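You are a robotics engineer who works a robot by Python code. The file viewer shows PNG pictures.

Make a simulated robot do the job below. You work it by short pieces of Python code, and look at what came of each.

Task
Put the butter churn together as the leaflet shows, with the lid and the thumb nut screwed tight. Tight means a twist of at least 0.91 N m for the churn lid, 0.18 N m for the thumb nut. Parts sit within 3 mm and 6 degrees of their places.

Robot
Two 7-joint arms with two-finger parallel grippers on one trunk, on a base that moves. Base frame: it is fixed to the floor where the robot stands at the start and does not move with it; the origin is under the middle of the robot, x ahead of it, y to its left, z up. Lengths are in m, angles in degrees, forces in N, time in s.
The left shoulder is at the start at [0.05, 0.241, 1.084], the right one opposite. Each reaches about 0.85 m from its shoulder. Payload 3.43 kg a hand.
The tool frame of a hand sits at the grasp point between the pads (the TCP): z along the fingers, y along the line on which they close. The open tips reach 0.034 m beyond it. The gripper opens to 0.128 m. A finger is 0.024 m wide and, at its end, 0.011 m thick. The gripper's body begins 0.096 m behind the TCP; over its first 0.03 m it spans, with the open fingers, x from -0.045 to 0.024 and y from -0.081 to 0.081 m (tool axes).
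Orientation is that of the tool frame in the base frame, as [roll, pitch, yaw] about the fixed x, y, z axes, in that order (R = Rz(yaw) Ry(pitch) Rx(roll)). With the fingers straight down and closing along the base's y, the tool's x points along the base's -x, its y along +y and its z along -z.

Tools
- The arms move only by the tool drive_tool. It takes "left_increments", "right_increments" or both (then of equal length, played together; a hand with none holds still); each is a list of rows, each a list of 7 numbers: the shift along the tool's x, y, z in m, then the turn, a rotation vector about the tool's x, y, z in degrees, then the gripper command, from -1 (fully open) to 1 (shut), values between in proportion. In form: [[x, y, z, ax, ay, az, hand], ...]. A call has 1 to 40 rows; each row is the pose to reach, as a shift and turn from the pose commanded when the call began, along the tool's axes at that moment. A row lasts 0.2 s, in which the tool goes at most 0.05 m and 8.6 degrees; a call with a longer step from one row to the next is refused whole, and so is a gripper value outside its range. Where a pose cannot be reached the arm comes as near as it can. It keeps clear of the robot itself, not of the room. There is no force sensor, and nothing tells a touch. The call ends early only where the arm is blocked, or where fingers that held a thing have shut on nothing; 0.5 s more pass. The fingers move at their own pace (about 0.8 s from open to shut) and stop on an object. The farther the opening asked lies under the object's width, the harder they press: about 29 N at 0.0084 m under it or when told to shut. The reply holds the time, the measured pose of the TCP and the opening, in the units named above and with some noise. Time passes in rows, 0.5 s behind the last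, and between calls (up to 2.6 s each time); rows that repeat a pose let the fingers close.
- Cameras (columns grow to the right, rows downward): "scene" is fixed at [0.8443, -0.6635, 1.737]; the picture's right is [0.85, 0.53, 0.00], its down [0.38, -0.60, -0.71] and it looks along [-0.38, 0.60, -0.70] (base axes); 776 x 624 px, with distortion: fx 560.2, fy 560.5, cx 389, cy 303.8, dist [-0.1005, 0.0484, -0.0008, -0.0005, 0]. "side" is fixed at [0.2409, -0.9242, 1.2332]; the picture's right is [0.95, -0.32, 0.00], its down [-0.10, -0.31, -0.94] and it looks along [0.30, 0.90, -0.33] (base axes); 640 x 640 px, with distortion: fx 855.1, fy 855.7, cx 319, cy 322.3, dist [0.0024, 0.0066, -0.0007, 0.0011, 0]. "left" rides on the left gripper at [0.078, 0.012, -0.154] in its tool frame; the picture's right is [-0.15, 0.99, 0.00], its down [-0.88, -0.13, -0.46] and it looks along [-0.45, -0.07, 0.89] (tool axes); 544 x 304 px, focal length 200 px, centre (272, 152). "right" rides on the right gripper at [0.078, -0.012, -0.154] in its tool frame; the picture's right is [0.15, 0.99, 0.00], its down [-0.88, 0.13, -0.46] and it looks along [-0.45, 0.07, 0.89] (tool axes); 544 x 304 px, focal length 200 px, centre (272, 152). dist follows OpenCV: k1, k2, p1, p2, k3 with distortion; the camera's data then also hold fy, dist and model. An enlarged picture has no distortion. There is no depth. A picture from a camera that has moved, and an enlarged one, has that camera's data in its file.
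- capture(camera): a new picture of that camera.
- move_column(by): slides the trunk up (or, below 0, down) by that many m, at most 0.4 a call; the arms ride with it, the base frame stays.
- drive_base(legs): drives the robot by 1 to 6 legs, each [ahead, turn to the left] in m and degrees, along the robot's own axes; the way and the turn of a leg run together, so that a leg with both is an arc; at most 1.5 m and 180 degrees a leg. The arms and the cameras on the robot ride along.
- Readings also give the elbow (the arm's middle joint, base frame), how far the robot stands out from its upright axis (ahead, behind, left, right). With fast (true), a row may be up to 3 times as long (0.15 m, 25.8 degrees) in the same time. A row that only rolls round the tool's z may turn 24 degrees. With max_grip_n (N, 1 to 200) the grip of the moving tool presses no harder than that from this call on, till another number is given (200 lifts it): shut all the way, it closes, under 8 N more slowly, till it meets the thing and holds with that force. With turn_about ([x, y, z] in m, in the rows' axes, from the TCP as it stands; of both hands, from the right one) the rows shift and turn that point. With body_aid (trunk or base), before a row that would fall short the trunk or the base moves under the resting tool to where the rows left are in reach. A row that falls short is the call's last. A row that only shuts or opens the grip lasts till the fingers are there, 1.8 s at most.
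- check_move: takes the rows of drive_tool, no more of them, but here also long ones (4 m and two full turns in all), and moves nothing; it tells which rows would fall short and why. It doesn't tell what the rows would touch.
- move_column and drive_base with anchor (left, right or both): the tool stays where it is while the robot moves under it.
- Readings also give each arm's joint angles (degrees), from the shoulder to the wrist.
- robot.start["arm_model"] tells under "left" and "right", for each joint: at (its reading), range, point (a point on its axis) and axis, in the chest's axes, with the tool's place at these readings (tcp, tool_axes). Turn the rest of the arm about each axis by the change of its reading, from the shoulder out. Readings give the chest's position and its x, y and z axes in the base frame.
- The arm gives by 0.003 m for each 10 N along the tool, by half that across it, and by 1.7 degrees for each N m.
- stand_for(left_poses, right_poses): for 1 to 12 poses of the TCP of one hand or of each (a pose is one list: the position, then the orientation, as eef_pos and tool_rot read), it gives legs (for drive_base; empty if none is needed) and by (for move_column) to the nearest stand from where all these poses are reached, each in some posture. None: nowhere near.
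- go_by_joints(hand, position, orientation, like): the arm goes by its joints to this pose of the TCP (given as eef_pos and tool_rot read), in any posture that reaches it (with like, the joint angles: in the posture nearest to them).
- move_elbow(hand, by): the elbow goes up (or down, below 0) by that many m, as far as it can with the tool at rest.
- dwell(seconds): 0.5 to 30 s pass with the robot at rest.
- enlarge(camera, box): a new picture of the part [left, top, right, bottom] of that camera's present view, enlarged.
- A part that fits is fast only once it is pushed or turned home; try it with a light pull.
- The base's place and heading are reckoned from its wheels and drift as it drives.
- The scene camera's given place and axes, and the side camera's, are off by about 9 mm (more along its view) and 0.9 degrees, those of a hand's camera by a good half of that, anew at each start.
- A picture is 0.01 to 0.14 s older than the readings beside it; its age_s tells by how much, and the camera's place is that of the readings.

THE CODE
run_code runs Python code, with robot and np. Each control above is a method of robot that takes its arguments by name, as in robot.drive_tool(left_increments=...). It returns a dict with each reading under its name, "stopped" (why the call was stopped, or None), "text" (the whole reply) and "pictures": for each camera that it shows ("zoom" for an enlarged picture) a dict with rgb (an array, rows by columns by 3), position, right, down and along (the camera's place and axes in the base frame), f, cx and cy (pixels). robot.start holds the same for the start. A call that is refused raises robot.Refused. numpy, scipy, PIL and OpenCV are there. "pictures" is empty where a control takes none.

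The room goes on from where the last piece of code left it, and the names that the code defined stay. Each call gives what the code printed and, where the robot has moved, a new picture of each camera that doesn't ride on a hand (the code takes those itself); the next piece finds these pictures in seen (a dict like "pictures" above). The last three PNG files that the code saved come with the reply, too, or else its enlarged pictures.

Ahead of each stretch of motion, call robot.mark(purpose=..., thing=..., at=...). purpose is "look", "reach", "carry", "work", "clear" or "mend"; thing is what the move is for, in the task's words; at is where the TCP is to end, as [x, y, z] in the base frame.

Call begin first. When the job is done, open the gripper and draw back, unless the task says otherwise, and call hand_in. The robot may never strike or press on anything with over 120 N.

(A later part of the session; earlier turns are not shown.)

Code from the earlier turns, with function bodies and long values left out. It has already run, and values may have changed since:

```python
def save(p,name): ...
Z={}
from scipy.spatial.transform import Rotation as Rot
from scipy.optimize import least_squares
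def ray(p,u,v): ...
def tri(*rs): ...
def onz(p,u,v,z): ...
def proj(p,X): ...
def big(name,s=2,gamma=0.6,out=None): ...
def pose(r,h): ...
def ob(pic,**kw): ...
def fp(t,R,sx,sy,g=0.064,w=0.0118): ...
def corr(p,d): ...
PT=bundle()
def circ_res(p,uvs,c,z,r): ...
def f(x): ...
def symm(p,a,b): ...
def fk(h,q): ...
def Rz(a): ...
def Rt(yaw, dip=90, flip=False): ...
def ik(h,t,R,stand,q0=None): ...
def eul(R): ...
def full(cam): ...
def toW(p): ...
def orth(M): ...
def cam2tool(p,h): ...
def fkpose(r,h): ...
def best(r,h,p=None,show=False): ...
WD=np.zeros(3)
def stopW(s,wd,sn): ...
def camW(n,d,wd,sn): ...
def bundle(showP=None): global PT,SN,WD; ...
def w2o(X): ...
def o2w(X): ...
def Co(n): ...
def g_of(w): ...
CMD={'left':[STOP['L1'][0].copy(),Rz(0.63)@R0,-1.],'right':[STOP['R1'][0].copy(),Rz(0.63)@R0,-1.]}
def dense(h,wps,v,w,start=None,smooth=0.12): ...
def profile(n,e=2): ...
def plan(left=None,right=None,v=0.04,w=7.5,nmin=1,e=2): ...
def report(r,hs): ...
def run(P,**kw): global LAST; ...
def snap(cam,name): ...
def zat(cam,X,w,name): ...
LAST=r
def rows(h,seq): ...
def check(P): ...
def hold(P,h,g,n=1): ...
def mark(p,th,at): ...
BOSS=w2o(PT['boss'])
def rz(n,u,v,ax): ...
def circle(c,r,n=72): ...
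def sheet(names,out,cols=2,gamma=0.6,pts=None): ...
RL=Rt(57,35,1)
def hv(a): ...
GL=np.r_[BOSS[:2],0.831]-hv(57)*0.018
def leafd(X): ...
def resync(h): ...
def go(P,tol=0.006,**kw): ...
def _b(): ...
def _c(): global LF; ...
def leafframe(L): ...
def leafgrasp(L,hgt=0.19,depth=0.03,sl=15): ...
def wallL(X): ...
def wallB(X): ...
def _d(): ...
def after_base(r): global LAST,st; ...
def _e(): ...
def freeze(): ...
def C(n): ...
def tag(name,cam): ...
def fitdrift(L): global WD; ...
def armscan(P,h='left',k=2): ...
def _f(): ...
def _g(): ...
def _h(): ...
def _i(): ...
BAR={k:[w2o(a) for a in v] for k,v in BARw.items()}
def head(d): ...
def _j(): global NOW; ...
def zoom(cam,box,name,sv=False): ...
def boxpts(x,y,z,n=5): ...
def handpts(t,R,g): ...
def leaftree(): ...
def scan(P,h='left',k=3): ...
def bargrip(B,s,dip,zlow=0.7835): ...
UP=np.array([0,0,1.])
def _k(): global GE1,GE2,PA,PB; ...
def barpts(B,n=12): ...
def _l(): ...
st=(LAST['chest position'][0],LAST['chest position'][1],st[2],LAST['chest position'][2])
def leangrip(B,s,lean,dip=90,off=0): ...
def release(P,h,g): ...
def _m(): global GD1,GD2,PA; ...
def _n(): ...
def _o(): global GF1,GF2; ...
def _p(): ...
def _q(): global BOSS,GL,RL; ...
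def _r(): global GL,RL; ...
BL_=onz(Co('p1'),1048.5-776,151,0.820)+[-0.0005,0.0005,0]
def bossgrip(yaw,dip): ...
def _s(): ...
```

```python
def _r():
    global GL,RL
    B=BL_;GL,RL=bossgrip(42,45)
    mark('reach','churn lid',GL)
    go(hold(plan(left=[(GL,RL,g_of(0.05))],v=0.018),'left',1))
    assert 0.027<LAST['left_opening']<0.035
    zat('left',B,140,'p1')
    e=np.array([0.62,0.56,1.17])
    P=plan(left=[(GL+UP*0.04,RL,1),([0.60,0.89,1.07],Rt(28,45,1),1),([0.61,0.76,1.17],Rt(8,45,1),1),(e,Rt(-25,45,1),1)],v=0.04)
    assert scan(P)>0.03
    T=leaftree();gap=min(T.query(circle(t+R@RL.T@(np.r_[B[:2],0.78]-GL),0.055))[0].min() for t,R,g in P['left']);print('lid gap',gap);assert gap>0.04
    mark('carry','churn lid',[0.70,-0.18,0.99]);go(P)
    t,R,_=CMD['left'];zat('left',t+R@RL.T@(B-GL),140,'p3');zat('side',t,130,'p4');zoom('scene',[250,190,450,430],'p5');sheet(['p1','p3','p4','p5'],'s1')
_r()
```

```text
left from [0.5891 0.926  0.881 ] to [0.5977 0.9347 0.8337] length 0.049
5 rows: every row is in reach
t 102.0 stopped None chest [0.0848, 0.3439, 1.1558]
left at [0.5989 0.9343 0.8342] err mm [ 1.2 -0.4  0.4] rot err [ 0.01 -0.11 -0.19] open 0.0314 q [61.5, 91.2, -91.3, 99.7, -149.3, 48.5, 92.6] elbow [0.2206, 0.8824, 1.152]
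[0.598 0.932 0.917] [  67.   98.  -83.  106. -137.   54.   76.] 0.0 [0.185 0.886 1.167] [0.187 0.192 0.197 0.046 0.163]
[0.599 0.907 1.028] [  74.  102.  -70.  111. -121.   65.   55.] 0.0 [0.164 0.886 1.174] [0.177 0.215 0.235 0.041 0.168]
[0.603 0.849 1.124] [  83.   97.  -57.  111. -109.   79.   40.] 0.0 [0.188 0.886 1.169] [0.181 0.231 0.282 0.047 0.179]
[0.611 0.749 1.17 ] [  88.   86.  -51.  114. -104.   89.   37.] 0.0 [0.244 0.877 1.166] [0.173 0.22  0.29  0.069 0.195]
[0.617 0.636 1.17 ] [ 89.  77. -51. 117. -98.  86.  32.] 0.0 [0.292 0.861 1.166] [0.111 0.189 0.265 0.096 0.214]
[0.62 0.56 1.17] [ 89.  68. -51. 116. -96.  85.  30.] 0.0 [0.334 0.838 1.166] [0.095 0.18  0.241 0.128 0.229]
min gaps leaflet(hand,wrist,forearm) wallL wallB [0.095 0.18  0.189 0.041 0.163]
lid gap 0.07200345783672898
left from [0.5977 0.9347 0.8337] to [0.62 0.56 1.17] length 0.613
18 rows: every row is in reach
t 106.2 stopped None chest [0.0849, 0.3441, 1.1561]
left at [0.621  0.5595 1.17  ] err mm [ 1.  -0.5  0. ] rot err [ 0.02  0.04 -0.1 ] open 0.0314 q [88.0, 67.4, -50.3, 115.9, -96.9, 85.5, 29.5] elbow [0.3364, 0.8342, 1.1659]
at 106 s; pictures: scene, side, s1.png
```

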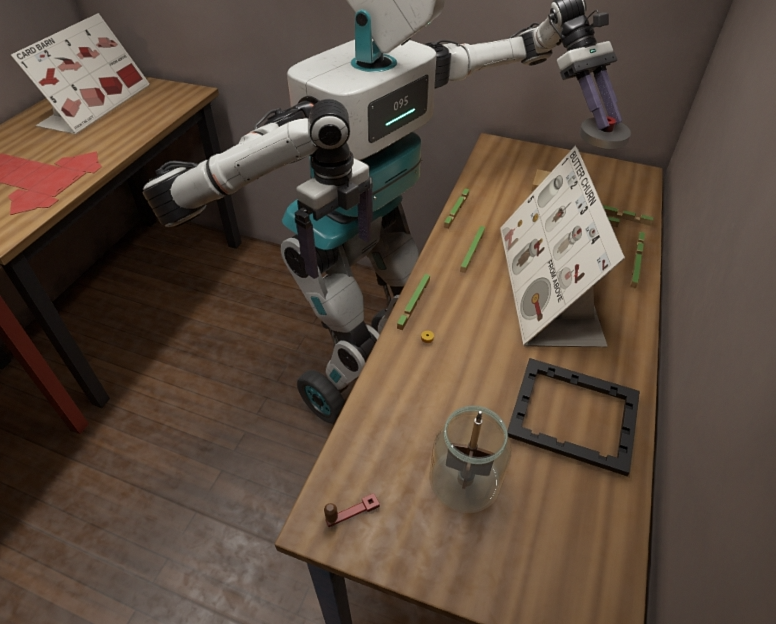

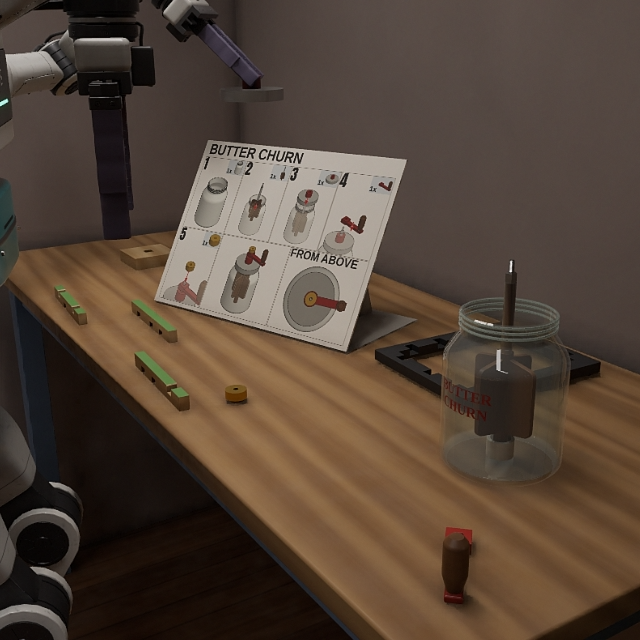

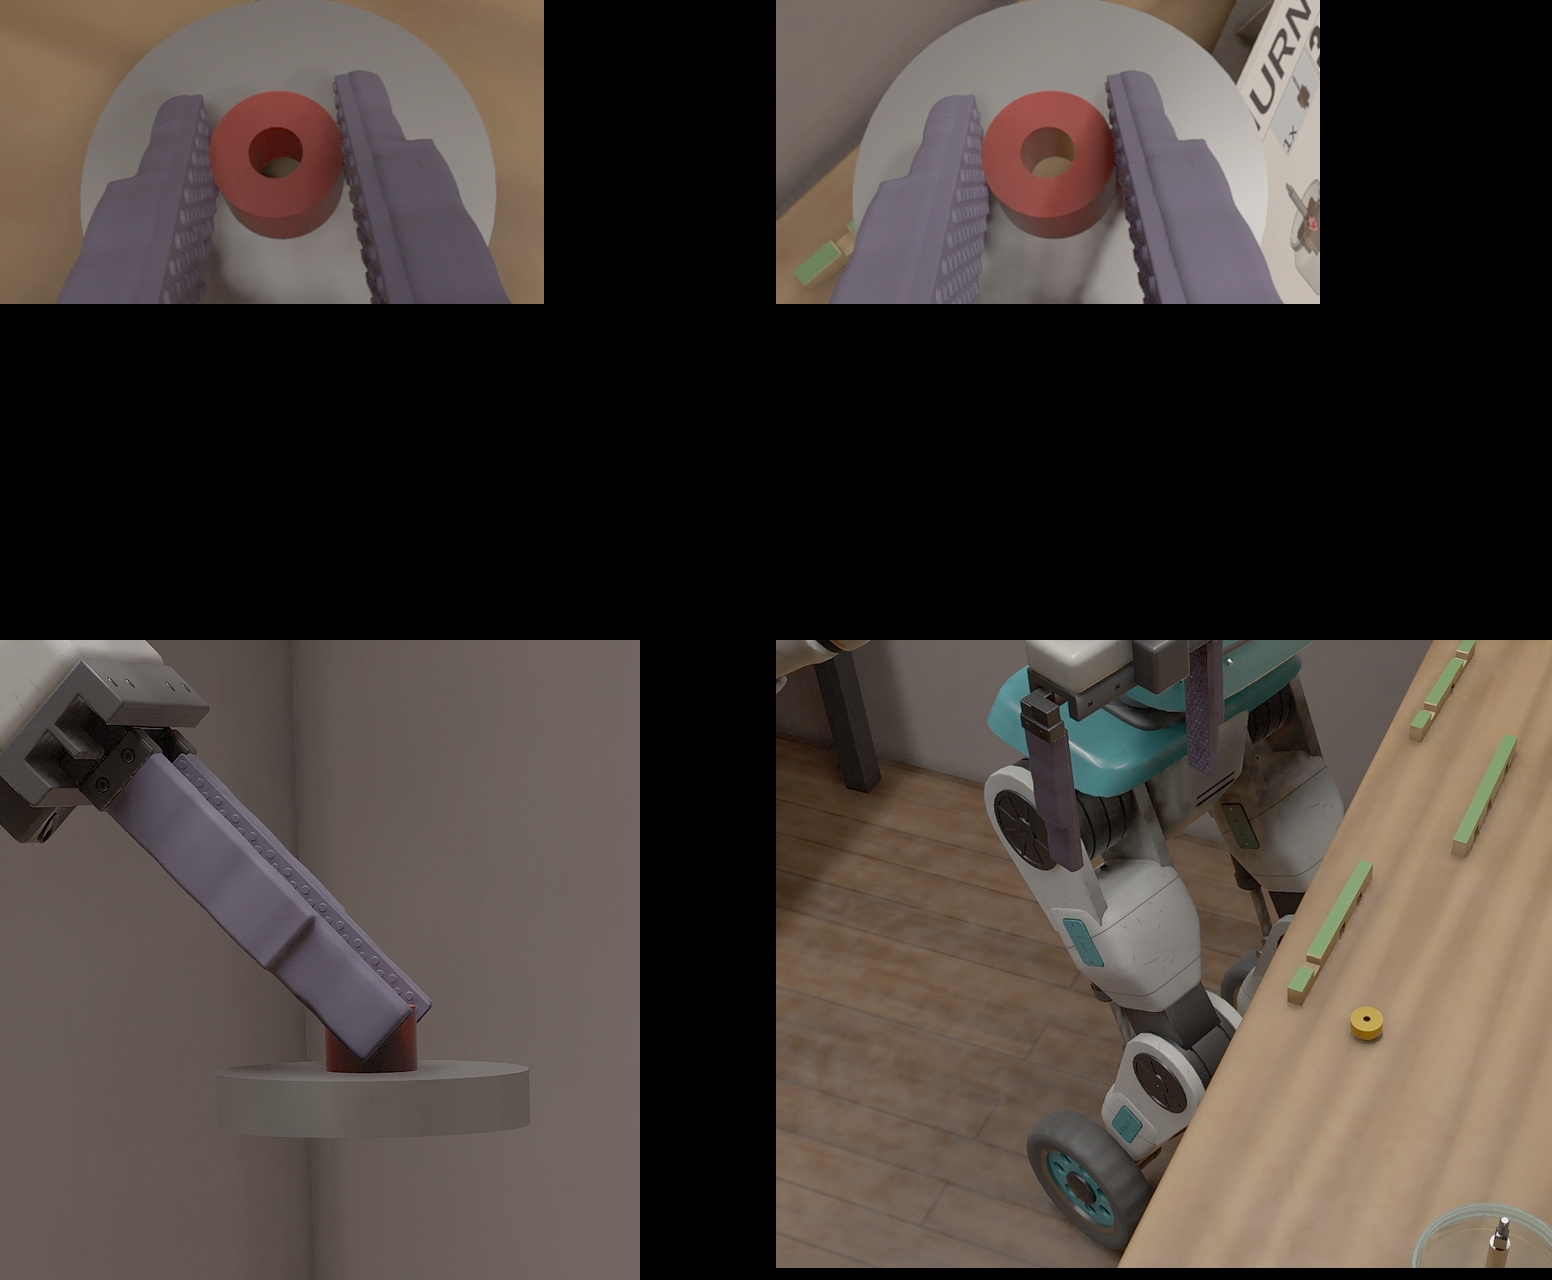

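```python
def _t():
    def rr(n,uv,b,a):
        o,d=ray(C(n),*uv);B=Rz(-a);return B@(o-np.r_[b[:2],0]),B@d
    b2=o2w([0.083,0.344,0])
    for k,a,b in [('hip',(256,298),(250,189)),('wheel',(331,573),(305,548)),('knee',(373,526),(351,484))]:
        print(k,tri(rr('m5',a,[0.151,0.0636],0.6),rr('p5',b,b2,-8.13)))
_t()
def simlegs(legs,s=None):
    x,y,a=s or LAST['robot x, y, heading']
    for d,t in legs:
        for i in range(20):
            a+=t/40;x+=d/20*np.cos(np.radians(a));y+=d/20*np.sin(np.radians(a));a+=t/40
            if i%5==4: w=o2w([x,y,0]);print(np.round([w[0],w[1],a+np.degrees(WD[2]),0.3717-0.9744*w[0]-0.2247*w[1],wallL(w)],3))
simlegs([[-0.11,-40],[0,-27],[0.29,0],[0.14,75]])
```

```text
hip (array([-0.0608, -0.1862,  0.7042]), [0.0014, 0.0014])
wheel (array([-0.0436, -0.1972,  0.0665]), [0.0012, 0.0012])
knee (array([ 0.0555, -0.185 ,  0.2863]), [0.0006, 0.0006])
[  0.055   0.349 -18.127   0.24    0.607]
[  0.03    0.36  -28.127   0.262   0.591]
[  0.007   0.375 -38.127   0.281   0.571]
[ -0.013   0.394 -48.127   0.296   0.549]
[ -0.013   0.394 -54.877   0.296   0.549]
[ -0.013   0.394 -61.627   0.296   0.549]
[ -0.013   0.394 -68.377   0.296   0.549]
[ -0.013   0.394 -75.127   0.296   0.549]
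[  0.005   0.324 -75.127   0.294   0.621]
[  0.024   0.253 -75.127   0.291   0.693]
[  0.043   0.183 -75.127   0.289   0.766]
[  0.061   0.113 -75.127   0.287   0.838]
[  0.075   0.082 -56.377   0.28    0.873]
[  0.099   0.056 -37.627   0.262   0.903]
[  0.13    0.04  -18.877   0.236   0.926]
[ 0.164  0.034 -0.127  0.204  0.939]
at 106 s; pictures: none, as the robot has not moved
```

```python
freeze()
LIDT=RL.T@(BL_-GL)
mark('carry','churn lid',[0.70,-0.18,0.99])
after_base(robot.drive_base(legs=[[-0.11,-40],[0,-27],[0.295,0],[0.13,75]]))
snap('left','n0');snap('right','n1')
print(zat('right',w2o(PT['nut']),80,'n2'),zat('right',w2o(PT['Hc']),80,'n3'),zat('right',w2o(PT['A1']),80,'n4'),zat('right',w2o([0.704,-0.195,0.808]),80,'n5'),zat('left',w2o(PT['F2']),80,'n6'),zat('left',w2o(PT['nut']),80,'n7'))
sheet(['n0','n1','n2','n3','n4','n5','n6','n7'],'s1')
zoom('side',[465,400,535,470],'q1');zoom('scene',[440,450,490,490],'q2');sheet(['q1','q2'],'s2')
```

```text
time_s: 114.8
left_eef_pos: [0.6644, 0.3277, 1.1702]
left_tool_rot: [-179.9, -45.0, -16.5]
left_opening: 0.0314
left_joint angles: [87.9, 67.5, -50.1, 116.1, -96.9, 85.6, 29.7]
left_elbow: [0.3415, 0.5618, 1.1669]
right_eef_pos: [0.4748, -0.316, 1.0812]
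right_tool_rot: [179.8, 0.0, -179.5]
right_opening: 0.1279
right_joint angles: [120.2, 81.8, -87.7, 124.2, -66.9, 113.5, -132.2]
right_elbow: [0.2822, -0.5045, 1.1908]
trunk travel left (down, up): [-0.328, 0.073]
robot x, y, heading: [0.1622, 0.0361, 0.6]
stands out: [0.541, 0.28, 0.592, 0.608]
chest position: [0.1669, 0.037, 1.1574]
chest axes: [[0.9999, 0.0157, 0.0], [-0.0157, 0.9999, -0.0001], [0.0, 0.0001, 1.0]]
[274.1 152.5] [268.8 151.9] [275.1 151.3] [274.3 150.4] [273.1 150.7] [269.4 151.9]
at 115 s; pictures: scene, side, s1.png, s2.png
```

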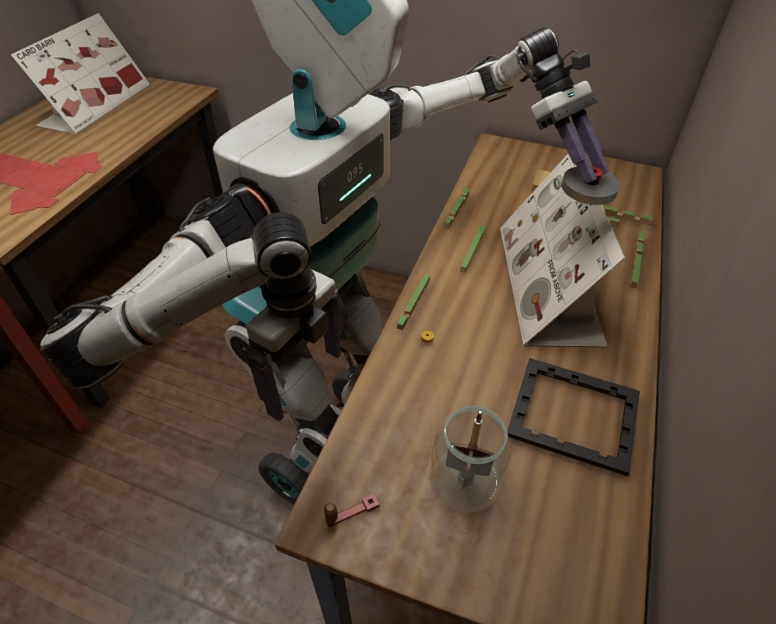

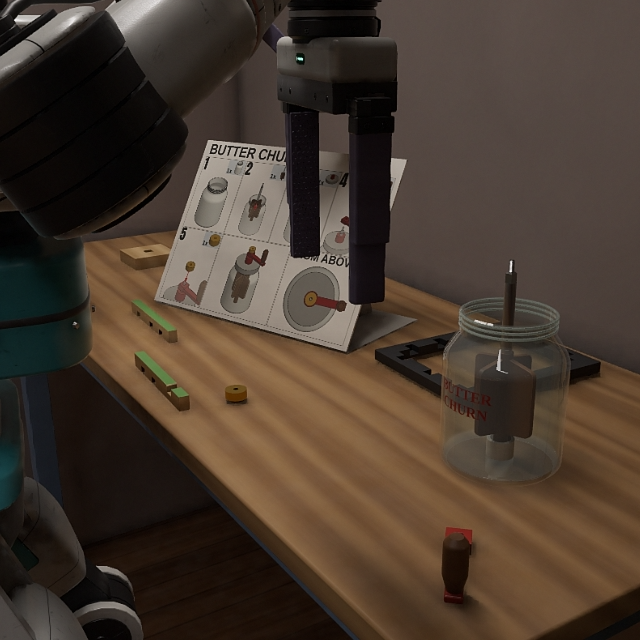

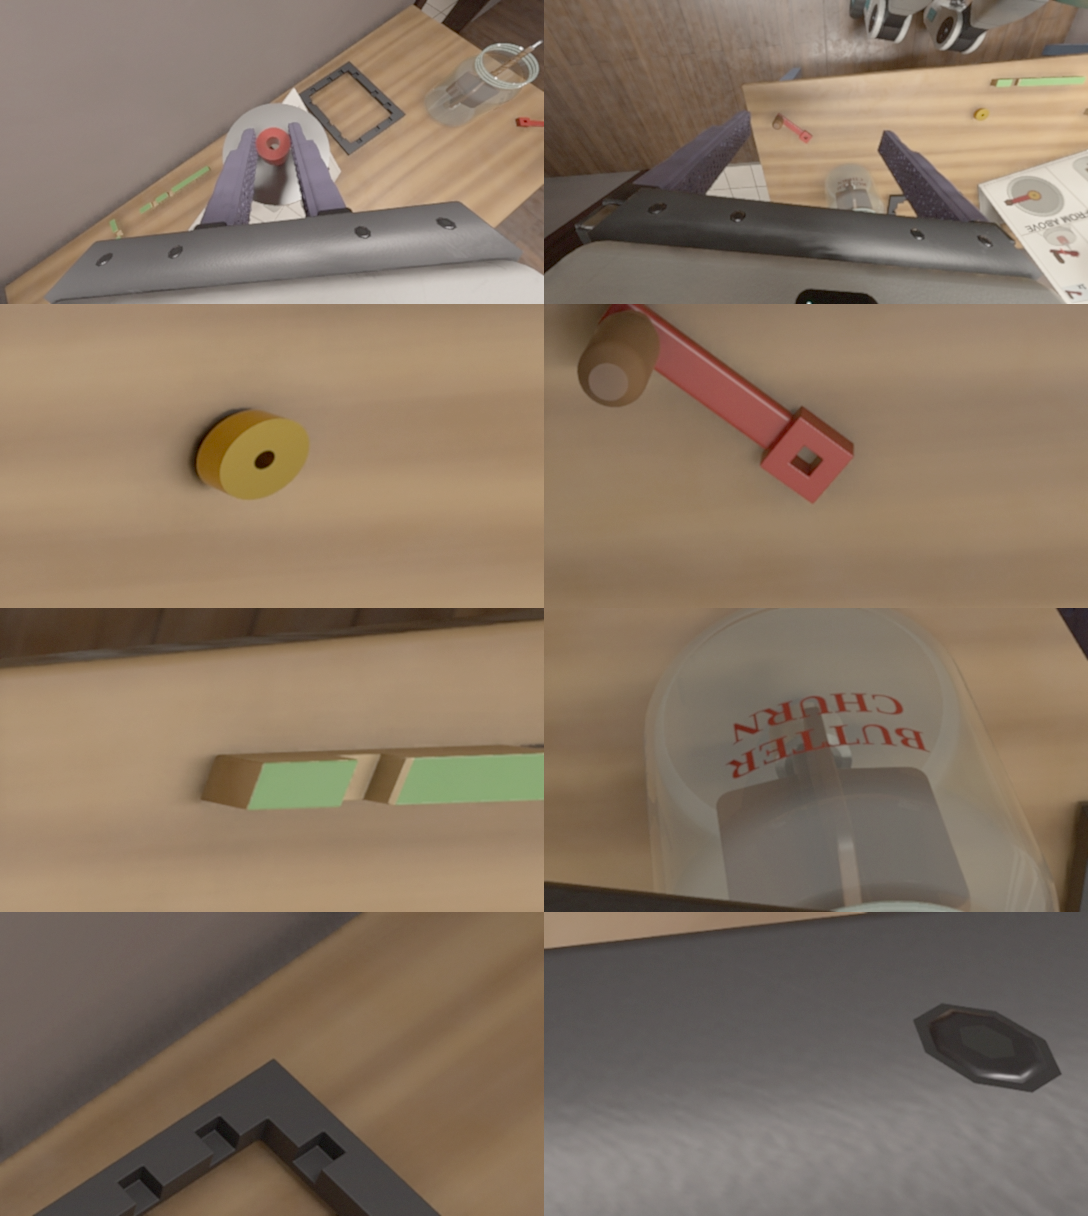

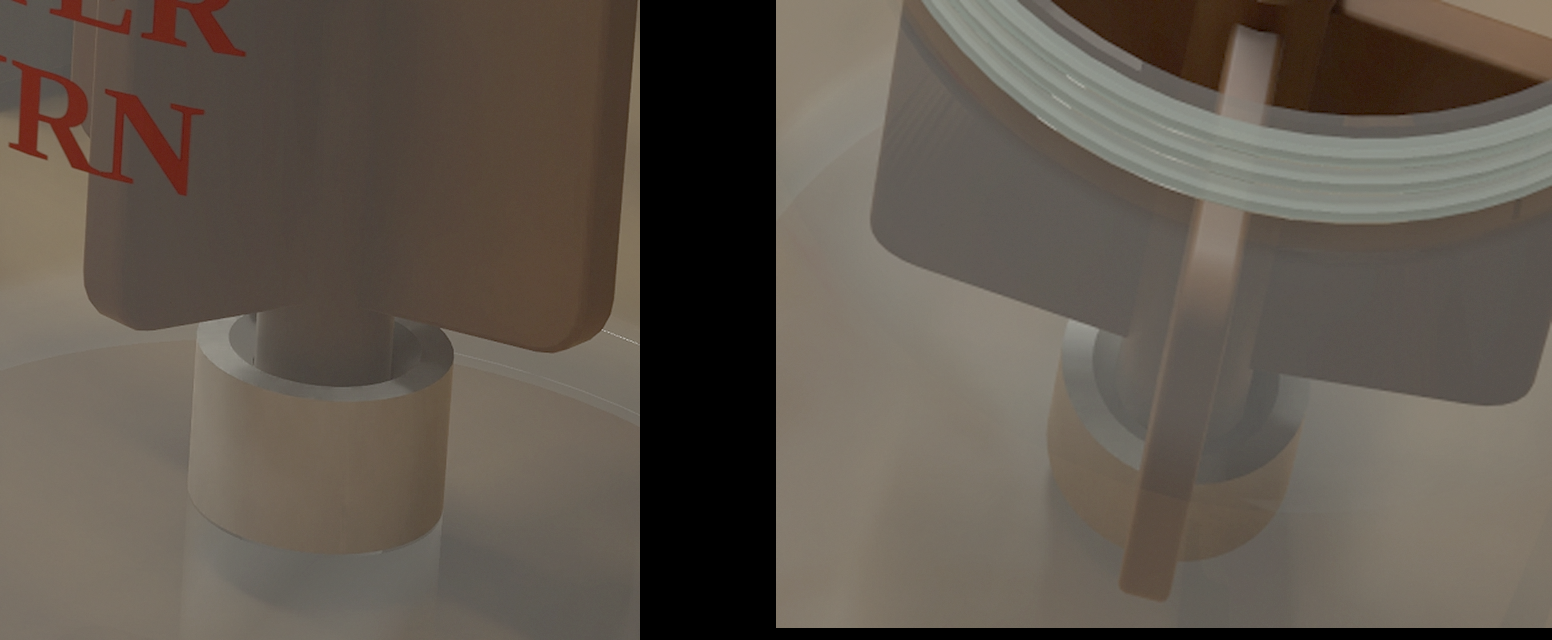

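```python
fitdrift([('n2',PT['nut'],(264.5,459.5-304)),('n3',PT['Hc'],(806.5-544,461-304)),('n3',PT['hand'],(608-544,382-304)),('n4',PT['A1'],(263,764-608)),('n4',PT['A2'],(248,809-608)),('n6',PT['F2'],(274,1059-912))])
st=(0.166,0.037,0.9,1.157)
SK,e_=tri(ray(Co('q1'),325,345),ray(Co('q2'),409.5,367));print('socket',SK,e_);J=SK[:2].copy()
TIP=tri(ray(Co('e2'),451,133),ray(Co('e3'),1315-776,287))[0];print('tip',TIP)
RJ=Rt(-58,45,1)
def _u():
    e=TIP+UP*(0.040+0.006)-RJ@LIDT
    P=plan(left=[([0.68,0.08,1.16],Rt(-36,45,1),1),(e+[-0.002,0.02,0.03],Rt(-56,45,1),1),(e,RJ,1)],v=0.035)
    assert scan(P)>0.03
    mark('carry','churn lid',e-UP*0.07);go(P)
    print(zat('side',TIP+UP*0.02,130,'r1'),zat('scene',TIP+UP*0.025,110,'r2'));sheet(['r1','r2'],'s1')
    print(zat('side',TIP+UP*0.04,50,'r3'),zat('scene',TIP+UP*0.04,40,'r4'));sheet(['r3','r4'],'s2')
    print(zat('left',TIP+UP*0.046,50,'r5'));big('r5',2)
_u()
```

```text
drift [-0.0061  0.0032 -0.0118] -0.6736742463694025 [ 0.   0.6 -1.   0.8 -0.9 -0.4  0.9 -0.5  0.7  0.3 -0.4 -0.2]
socket [ 0.7129 -0.1896  0.8077] [0.0001, 0.0001]
tip [ 0.7126 -0.1901  1.0075]
[0.668 0.257 1.17 ] [ 90.  58. -52. 117. -99.  87.  34.] 0.0 [0.388 0.535 1.168] [0.122 0.228 0.176 0.432 0.254]
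[0.674 0.158 1.165] [  91.   43.  -56.  114. -103.   86.   38.] 0.0 [0.446 0.483 1.174] [0.157 0.247 0.159 0.496 0.272]
[0.682 0.059 1.158] [  92.   29.  -60.  107. -107.   84.   37.] 0.0 [0.49  0.416 1.178] [0.215 0.265 0.162 0.572 0.287]
[ 0.691 -0.038  1.143] [  92.   14.  -64.   96. -111.   78.   33.] 0.0 [0.515 0.344 1.177] [0.24  0.289 0.175 0.648 0.29 ]
[ 0.7   -0.132  1.112] [  90.    1.  -68.   80. -112.   71.   24.] 0.0 [0.523 0.269 1.167] [0.287 0.323 0.199 0.723 0.292]
[ 0.705 -0.178  1.067] [  87.   -6.  -70.   72. -112.   64.   17.] 0.0 [0.52  0.235 1.146] [0.3   0.33  0.206 0.755 0.292]
min gaps leaflet(hand,wrist,forearm) wallL wallB [0.106 0.216 0.158 0.402 0.243]
left from [0.664  0.3292 1.1708] to [ 0.7048 -0.1778  1.0673] length 0.535
18 rows: every row is in reach
t 118.8 stopped None chest [0.1667, 0.0374, 1.1531]
left at [ 0.7047 -0.1779  1.066 ] err mm [-0.2 -0.1 -1.2] rot err [-0.05 -0.22  0.13] open 0.0314 q [87.7, -5.4, -71.4, 71.9, -111.7, 63.8, 17.9] elbow [0.5184, 0.237, 1.1451]
[317.6 320. ] [386.8 310.5]
[317.5 324.2] [381.3 316.1]
[266.6 148.6]
at 119 s; pictures: scene, side, s1.png, s2.png, r5.png
```

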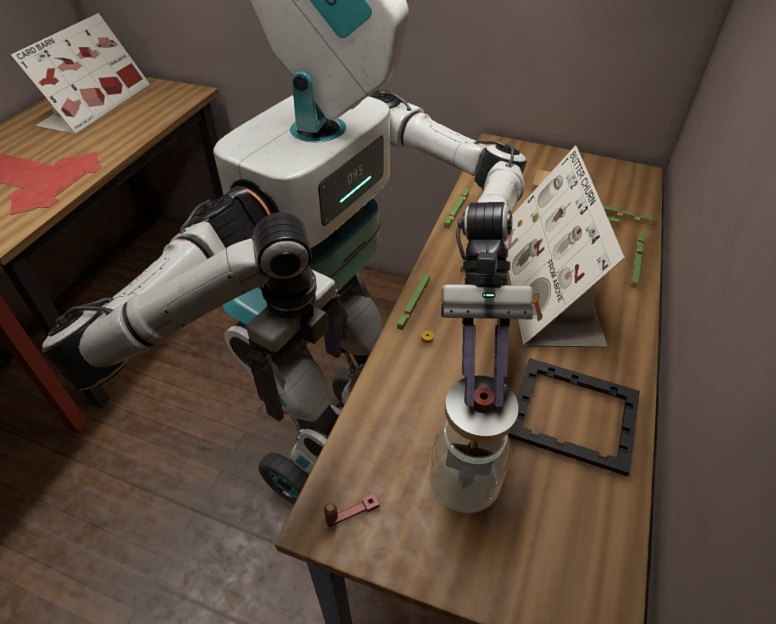

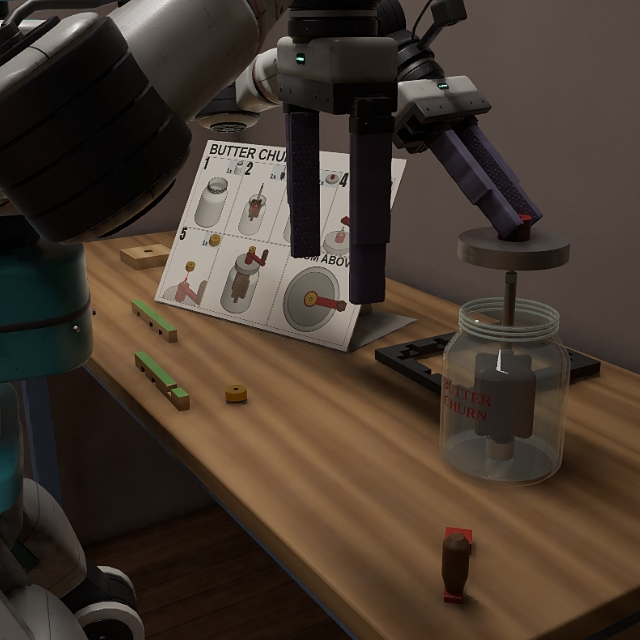

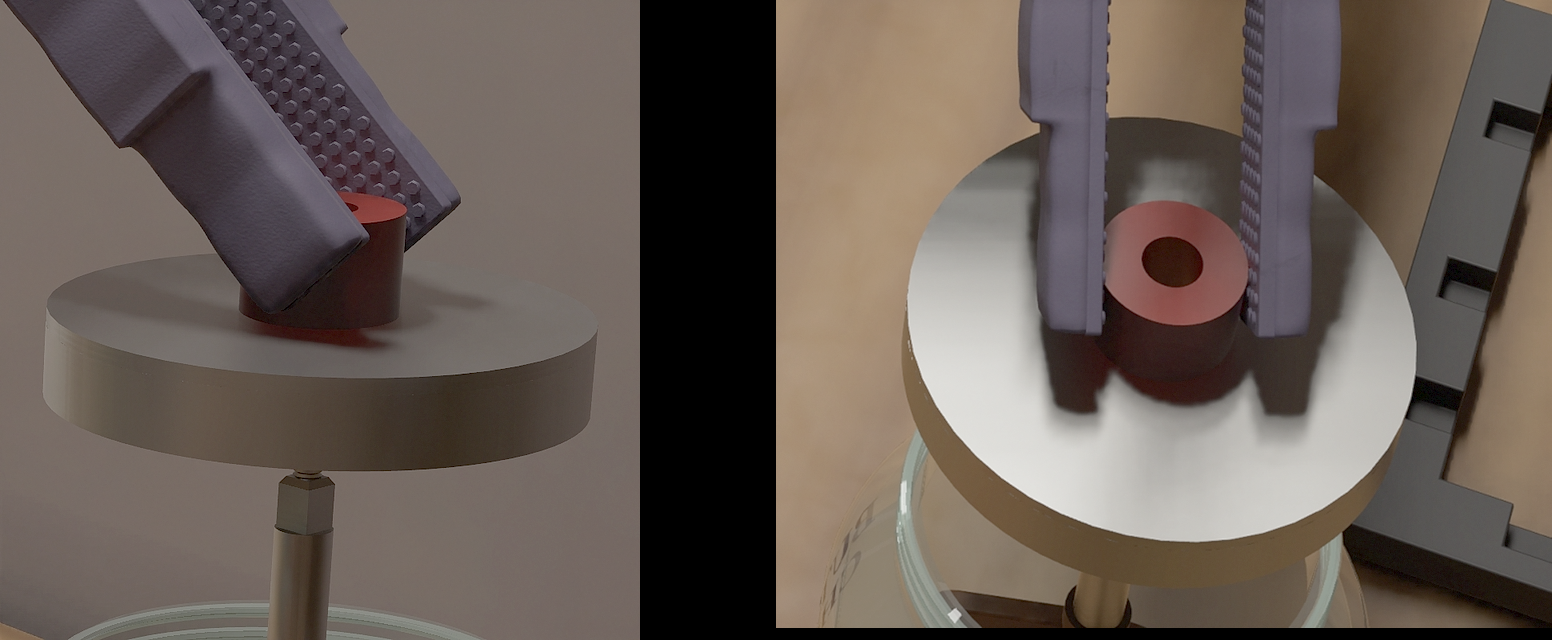

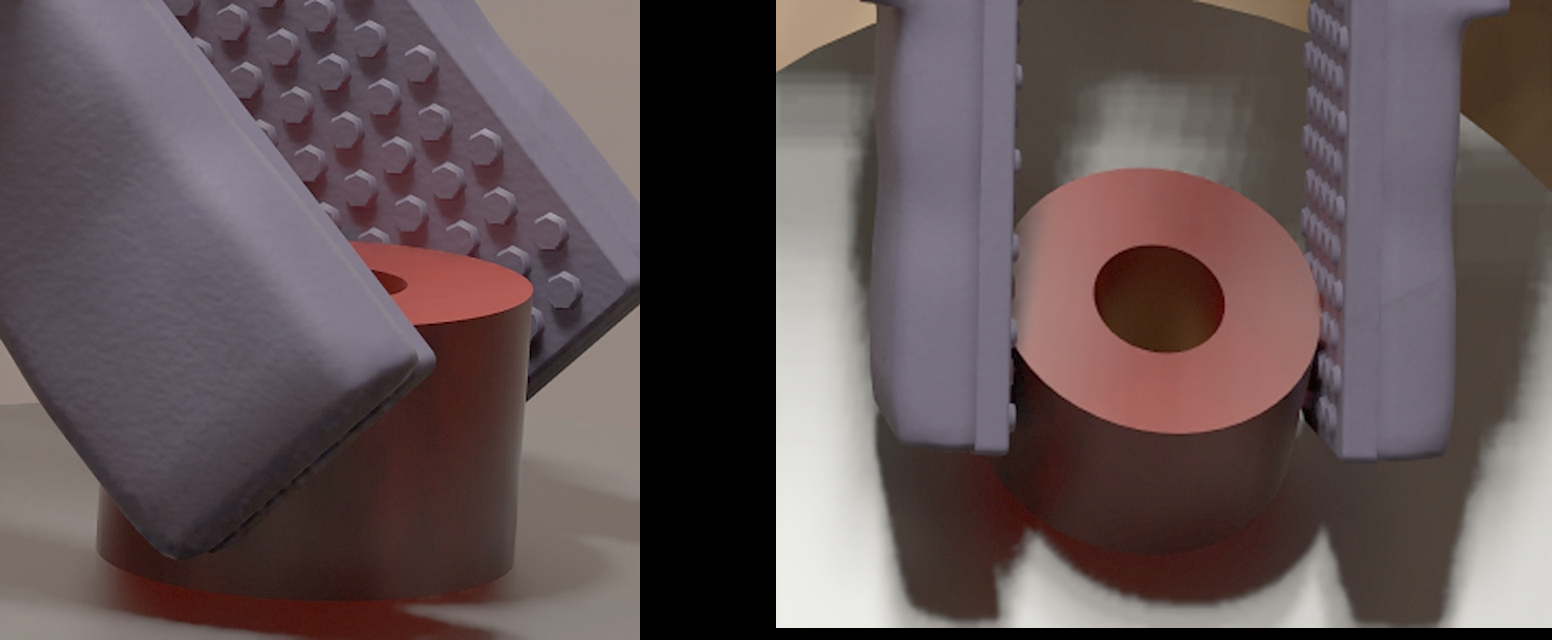

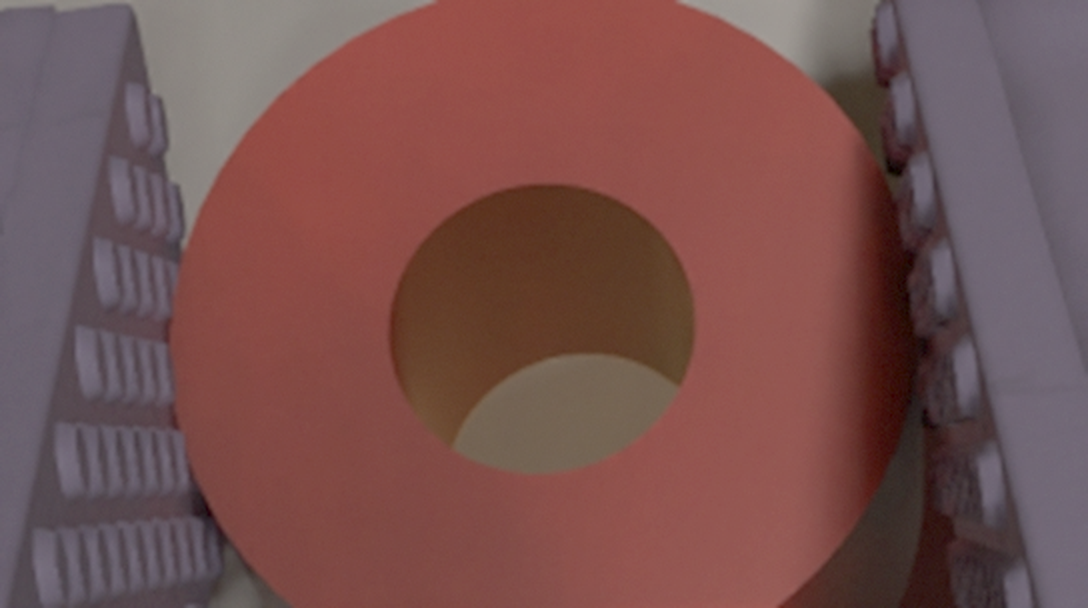

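```python
from scipy.ndimage import map_coordinates,gaussian_filter
def edgefit(model,x0,wins=(10,4,2.5),prior=None,thr=2.0):
    x=np.array(x0,float);IM={}
    for w in wins:
        T=[]
        for n,Pn,Qn in model(x):
            if n not in IM: IM[n]=gaussian_filter(255*(Z[n]['rgb']/255.)**0.6,(0.8,0.8,0))
            im=IM[n];p=Co(n);a=proj(p,Pn);d=proj(p,Qn)-a;nn=np.c_[-d[:,1],d[:,0]]/np.linalg.norm(d,axis=1)[:,None]
            s=np.arange(-w-1,w+1.01,0.25);U=a[:,None]+nn[:,None]*s[None,:,None]
            V=np.stack([map_coordinates(im[...,c],[U[...,1]-0.5,U[...,0]-0.5],order=1,mode='nearest') for c in range(3)],-1)
            G=np.linalg.norm(V[:,8:]-V[:,:-8],axis=2);k=G.argmax(1)
            ok=(G.max(1)>thr*2)&(k>0)&(k<G.shape[1]-1)&(a[:,0]>2)&(a[:,1]>2)&(a[:,0]<im.shape[1]-2)&(a[:,1]<im.shape[0]-2)
            T.append((p,a+nn*s[4:-4][k][:,None],nn,ok))
        def f(y):
            r=[(((proj(p,Pn)-b)*nn).sum(1))[ok] for (n,Pn,Qn),(p,b,nn,ok) in zip(model(y),T)]
            return np.concatenate(r+([(y-np.array(x0))/prior] if prior is not None else []))
        s_=least_squares(f,x,loss='cauchy',f_scale=max(0.5,w/5),x_scale=0.001);x=s_.x
    print('n',len(s_.fun),'inliers',(np.abs(s_.fun)<1).sum());return x
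def ring(c,r,R=np.eye(3),a0=0,a1=360,n=72):
    a=np.radians(np.linspace(a0,a1,n,endpoint=False));f=lambda a:np.array(c)+(r*np.c_[np.cos(a),np.sin(a),0*a])@R.T
    return f(a),f(a+0.01)
def lidmodel(x):
    R=Rot.from_rotvec([x[3],x[4],0]).as_matrix();c=x[:3];z=R[:,2]
    return [('r1',*ring(c,x[5],R,100,390)),('r2',*ring(c,x[5],R)),('r1',*ring(c-z*x[6],x[5],R,150,325,40)),
            ('r3',*ring(c+z*x[7],x[8],R,-100,50,30)),('r3',*ring(c,x[8],R,150,325,30)),('r4',*ring(c+z*x[7],x[8],R)),('r4',*ring(c+z*x[7],x[9],R,n=40))]
XL=edgefit(lidmodel,[TIP[0],TIP[1],1.030,0,0,0.0543,0.0185,0.0205,0.016,0.0068],wins=(14,8,4,2.5));print(XL,np.degrees(XL[3:5]))
def tipmodel(a,b): return lambda x:[(a,*ring(x[:3],x[3],n=36)),(b,*ring(x[:3],x[3],n=36))]
XT=edgefit(tipmodel('e2','e3'),[*TIP,0.002],wins=(3,2));print(XT,'lid-tip',(XL[:2]-XT[:2])*1000)
sheet(['r1','r2'],'s1',pts=np.vstack([m[1][::2] for m in lidmodel(XL)]))
```

```text
n 337 inliers 328
[ 0.7126 -0.1905  1.0295  0.0007 -0.004   0.0546  0.0185  0.0214  0.016
  0.0065] [ 0.0428 -0.2286]
n 69 inliers 68
[ 0.7126 -0.1901  1.0075  0.002 ] lid-tip [-0.0325 -0.3746]
at 119 s; pictures: s1.png
```

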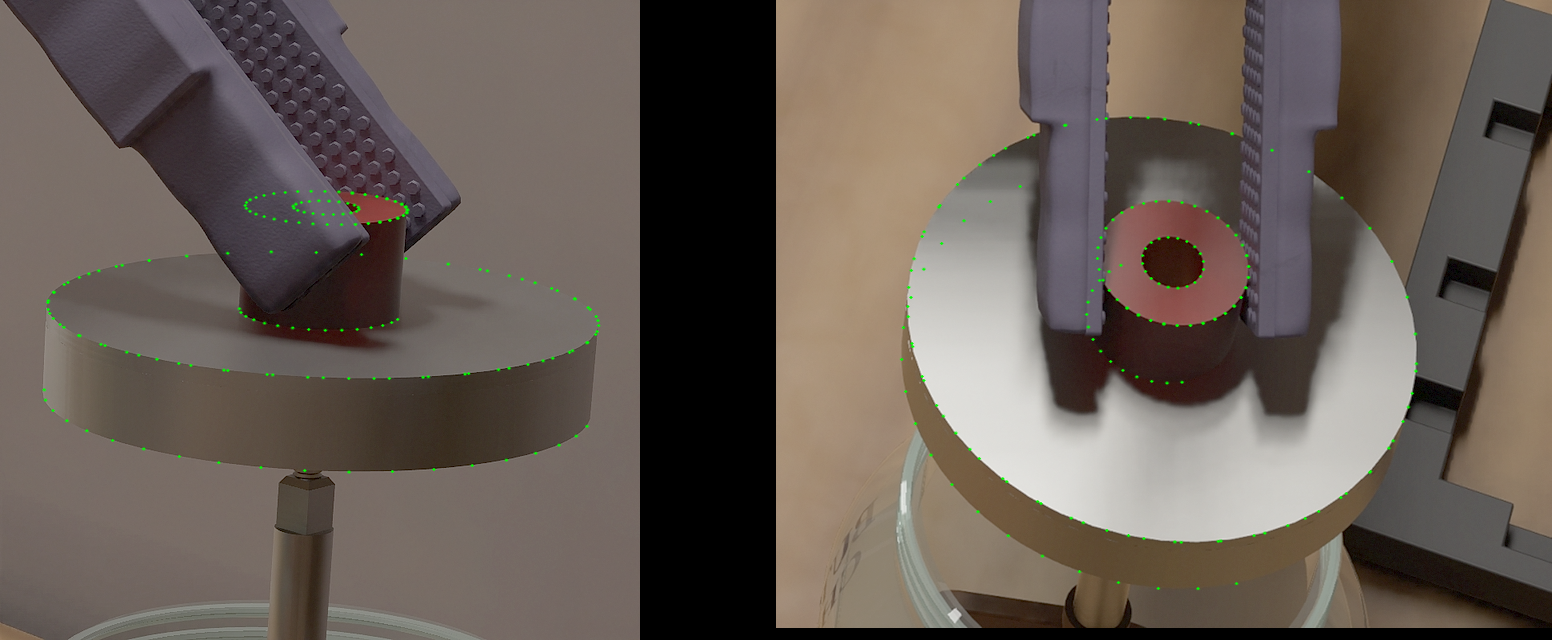

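```python
def lidlook(z):
    global XL
    c=np.r_[J,z];zat('side',c,150,'r1');zat('scene',c,110,'r2');zat('side',c+UP*0.025,60,'r3');zat('scene',c+UP*0.025,40,'r4')
    x0=XL.copy();x0[2]=z;x0[:2]=J
    XL=edgefit(lidmodel,x0,wins=(14,8,4,2.5),prior=np.array([1,1,1,1,1]+[1e-5]*5));print('lid',XL[:3],np.degrees(XL[3:5]),'off jar mm',(XL[:2]-J)*1000)
    sheet(['r1','r2'],'s1',pts=np.vstack([m[1][::3] for m in lidmodel(XL)][1:3]))
def _v():
    t=CMD['left'][0]+[0.0001,0.0005,0]
    go(plan(left=[(t-UP*0.012,None,1),(t-UP*0.054+[0.0001,0.0002,0],None,1)],v=0.008),tol=0.004)
    lidlook(0.9755)
_v()
```

```text
left from [ 0.7048 -0.1778  1.0673] to [ 0.705  -0.1771  1.0133] length 0.054
9 rows: every row is in reach
t 120.9 stopped None chest [0.1668, 0.0375, 1.153]
left at [ 0.7046 -0.1765  1.0123] err mm [-0.4  0.5 -1. ] rot err [-0.04 -0.25  0.19] open 0.0314 q [82.5, -4.0, -75.1, 73.8, -115.6, 59.4, 19.1] elbow [0.5209, 0.2438, 1.1186]
n 341 inliers 333
lid [ 0.7131 -0.1894  0.9766] [ 0.0209 -0.1743] off jar mm [0.276  0.2437]
at 121 s; pictures: scene, side, s1.png
```

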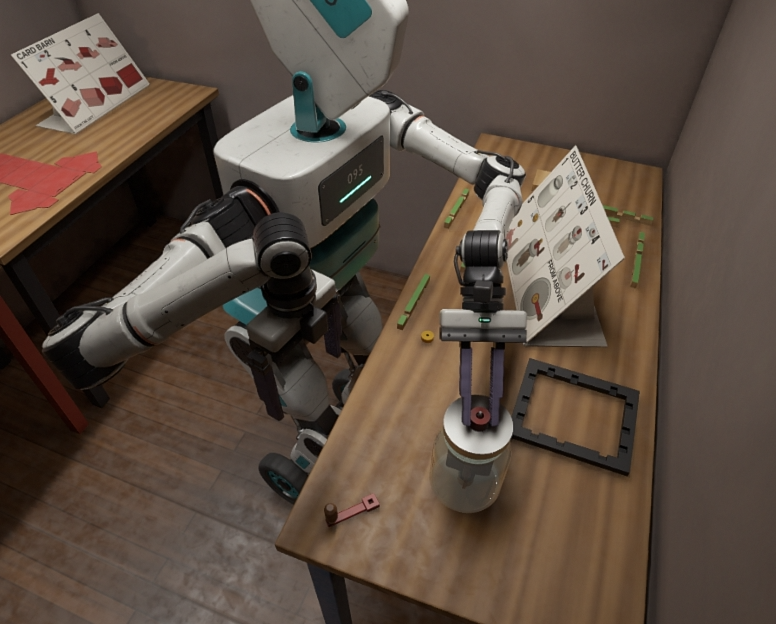

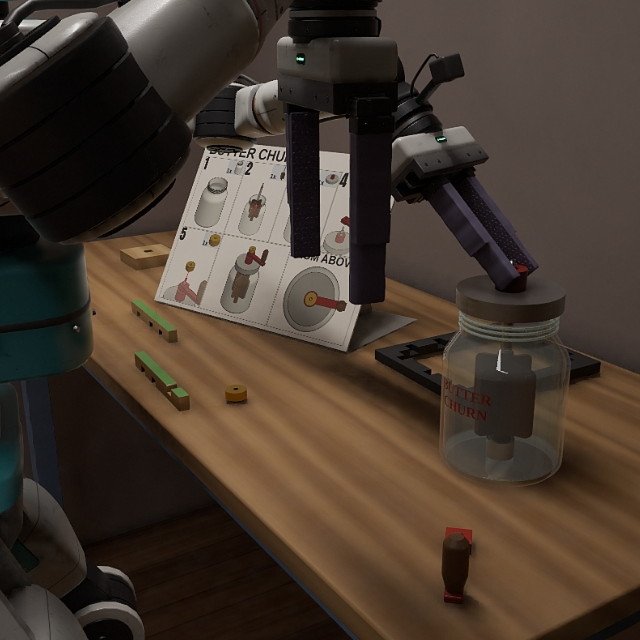

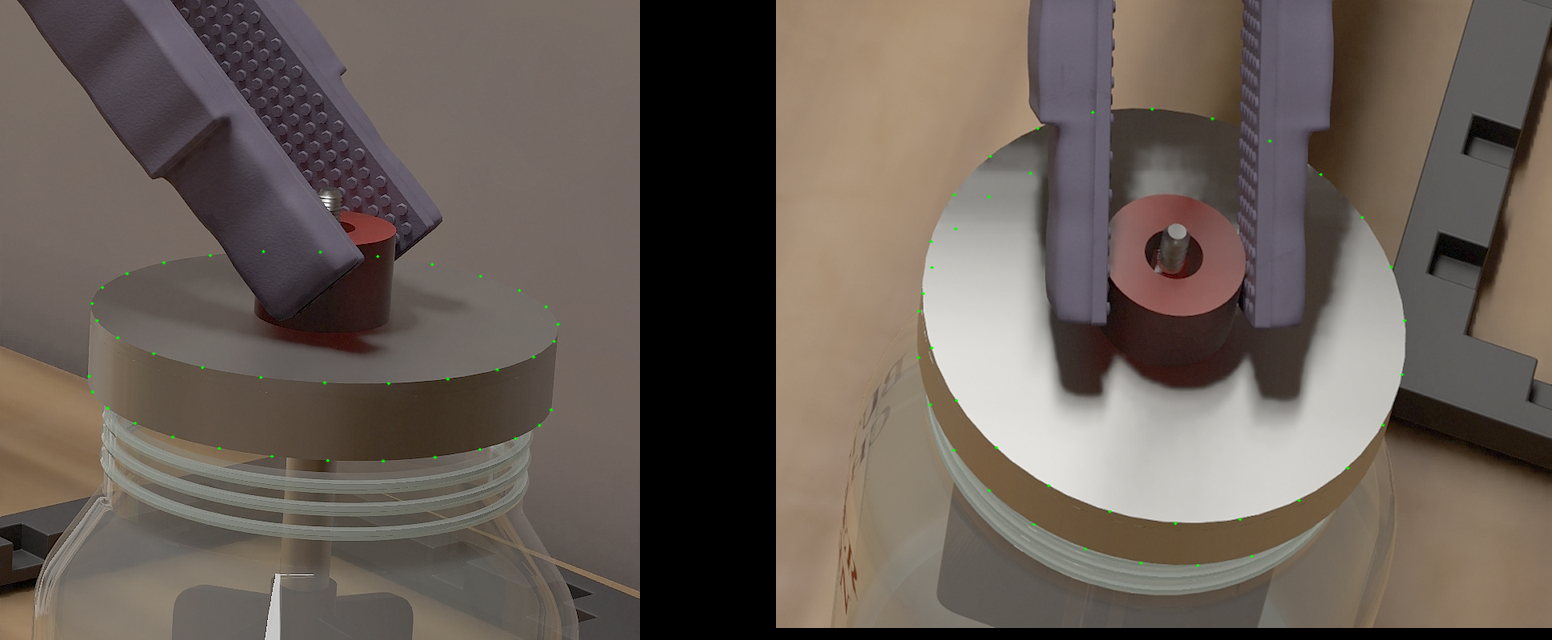

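```python
go(plan(left=[(CMD['left'][0]+[-0.0002,-0.0002,-0.014],None,1)],v=0.005),tol=0.008)
lidlook(0.9626+max(0,best(LAST,'left')[0][2]-CMD['left'][0][2]+0.001))
```

```text
left from [ 0.705  -0.1771  1.0133] to [ 0.7048 -0.1773  0.9993] length 0.014
5 rows: every row is in reach
t 122.0 stopped None chest [0.1666, 0.0373, 1.1531]
left at [ 0.705  -0.1763  1.    ] err mm [0.2 1.  0.7] rot err [ 0.11 -0.1   0.06] open 0.0314 q [81.3, -3.9, -75.9, 73.9, -116.5, 58.4, 19.2] elbow [0.5181, 0.2411, 1.1104]
n 334 inliers 320
lid [ 0.7129 -0.1898  0.9639] [ 0.0057 -0.0328] off jar mm [ 0.0147 -0.1557]
at 122 s; pictures: scene, side, s1.png
```

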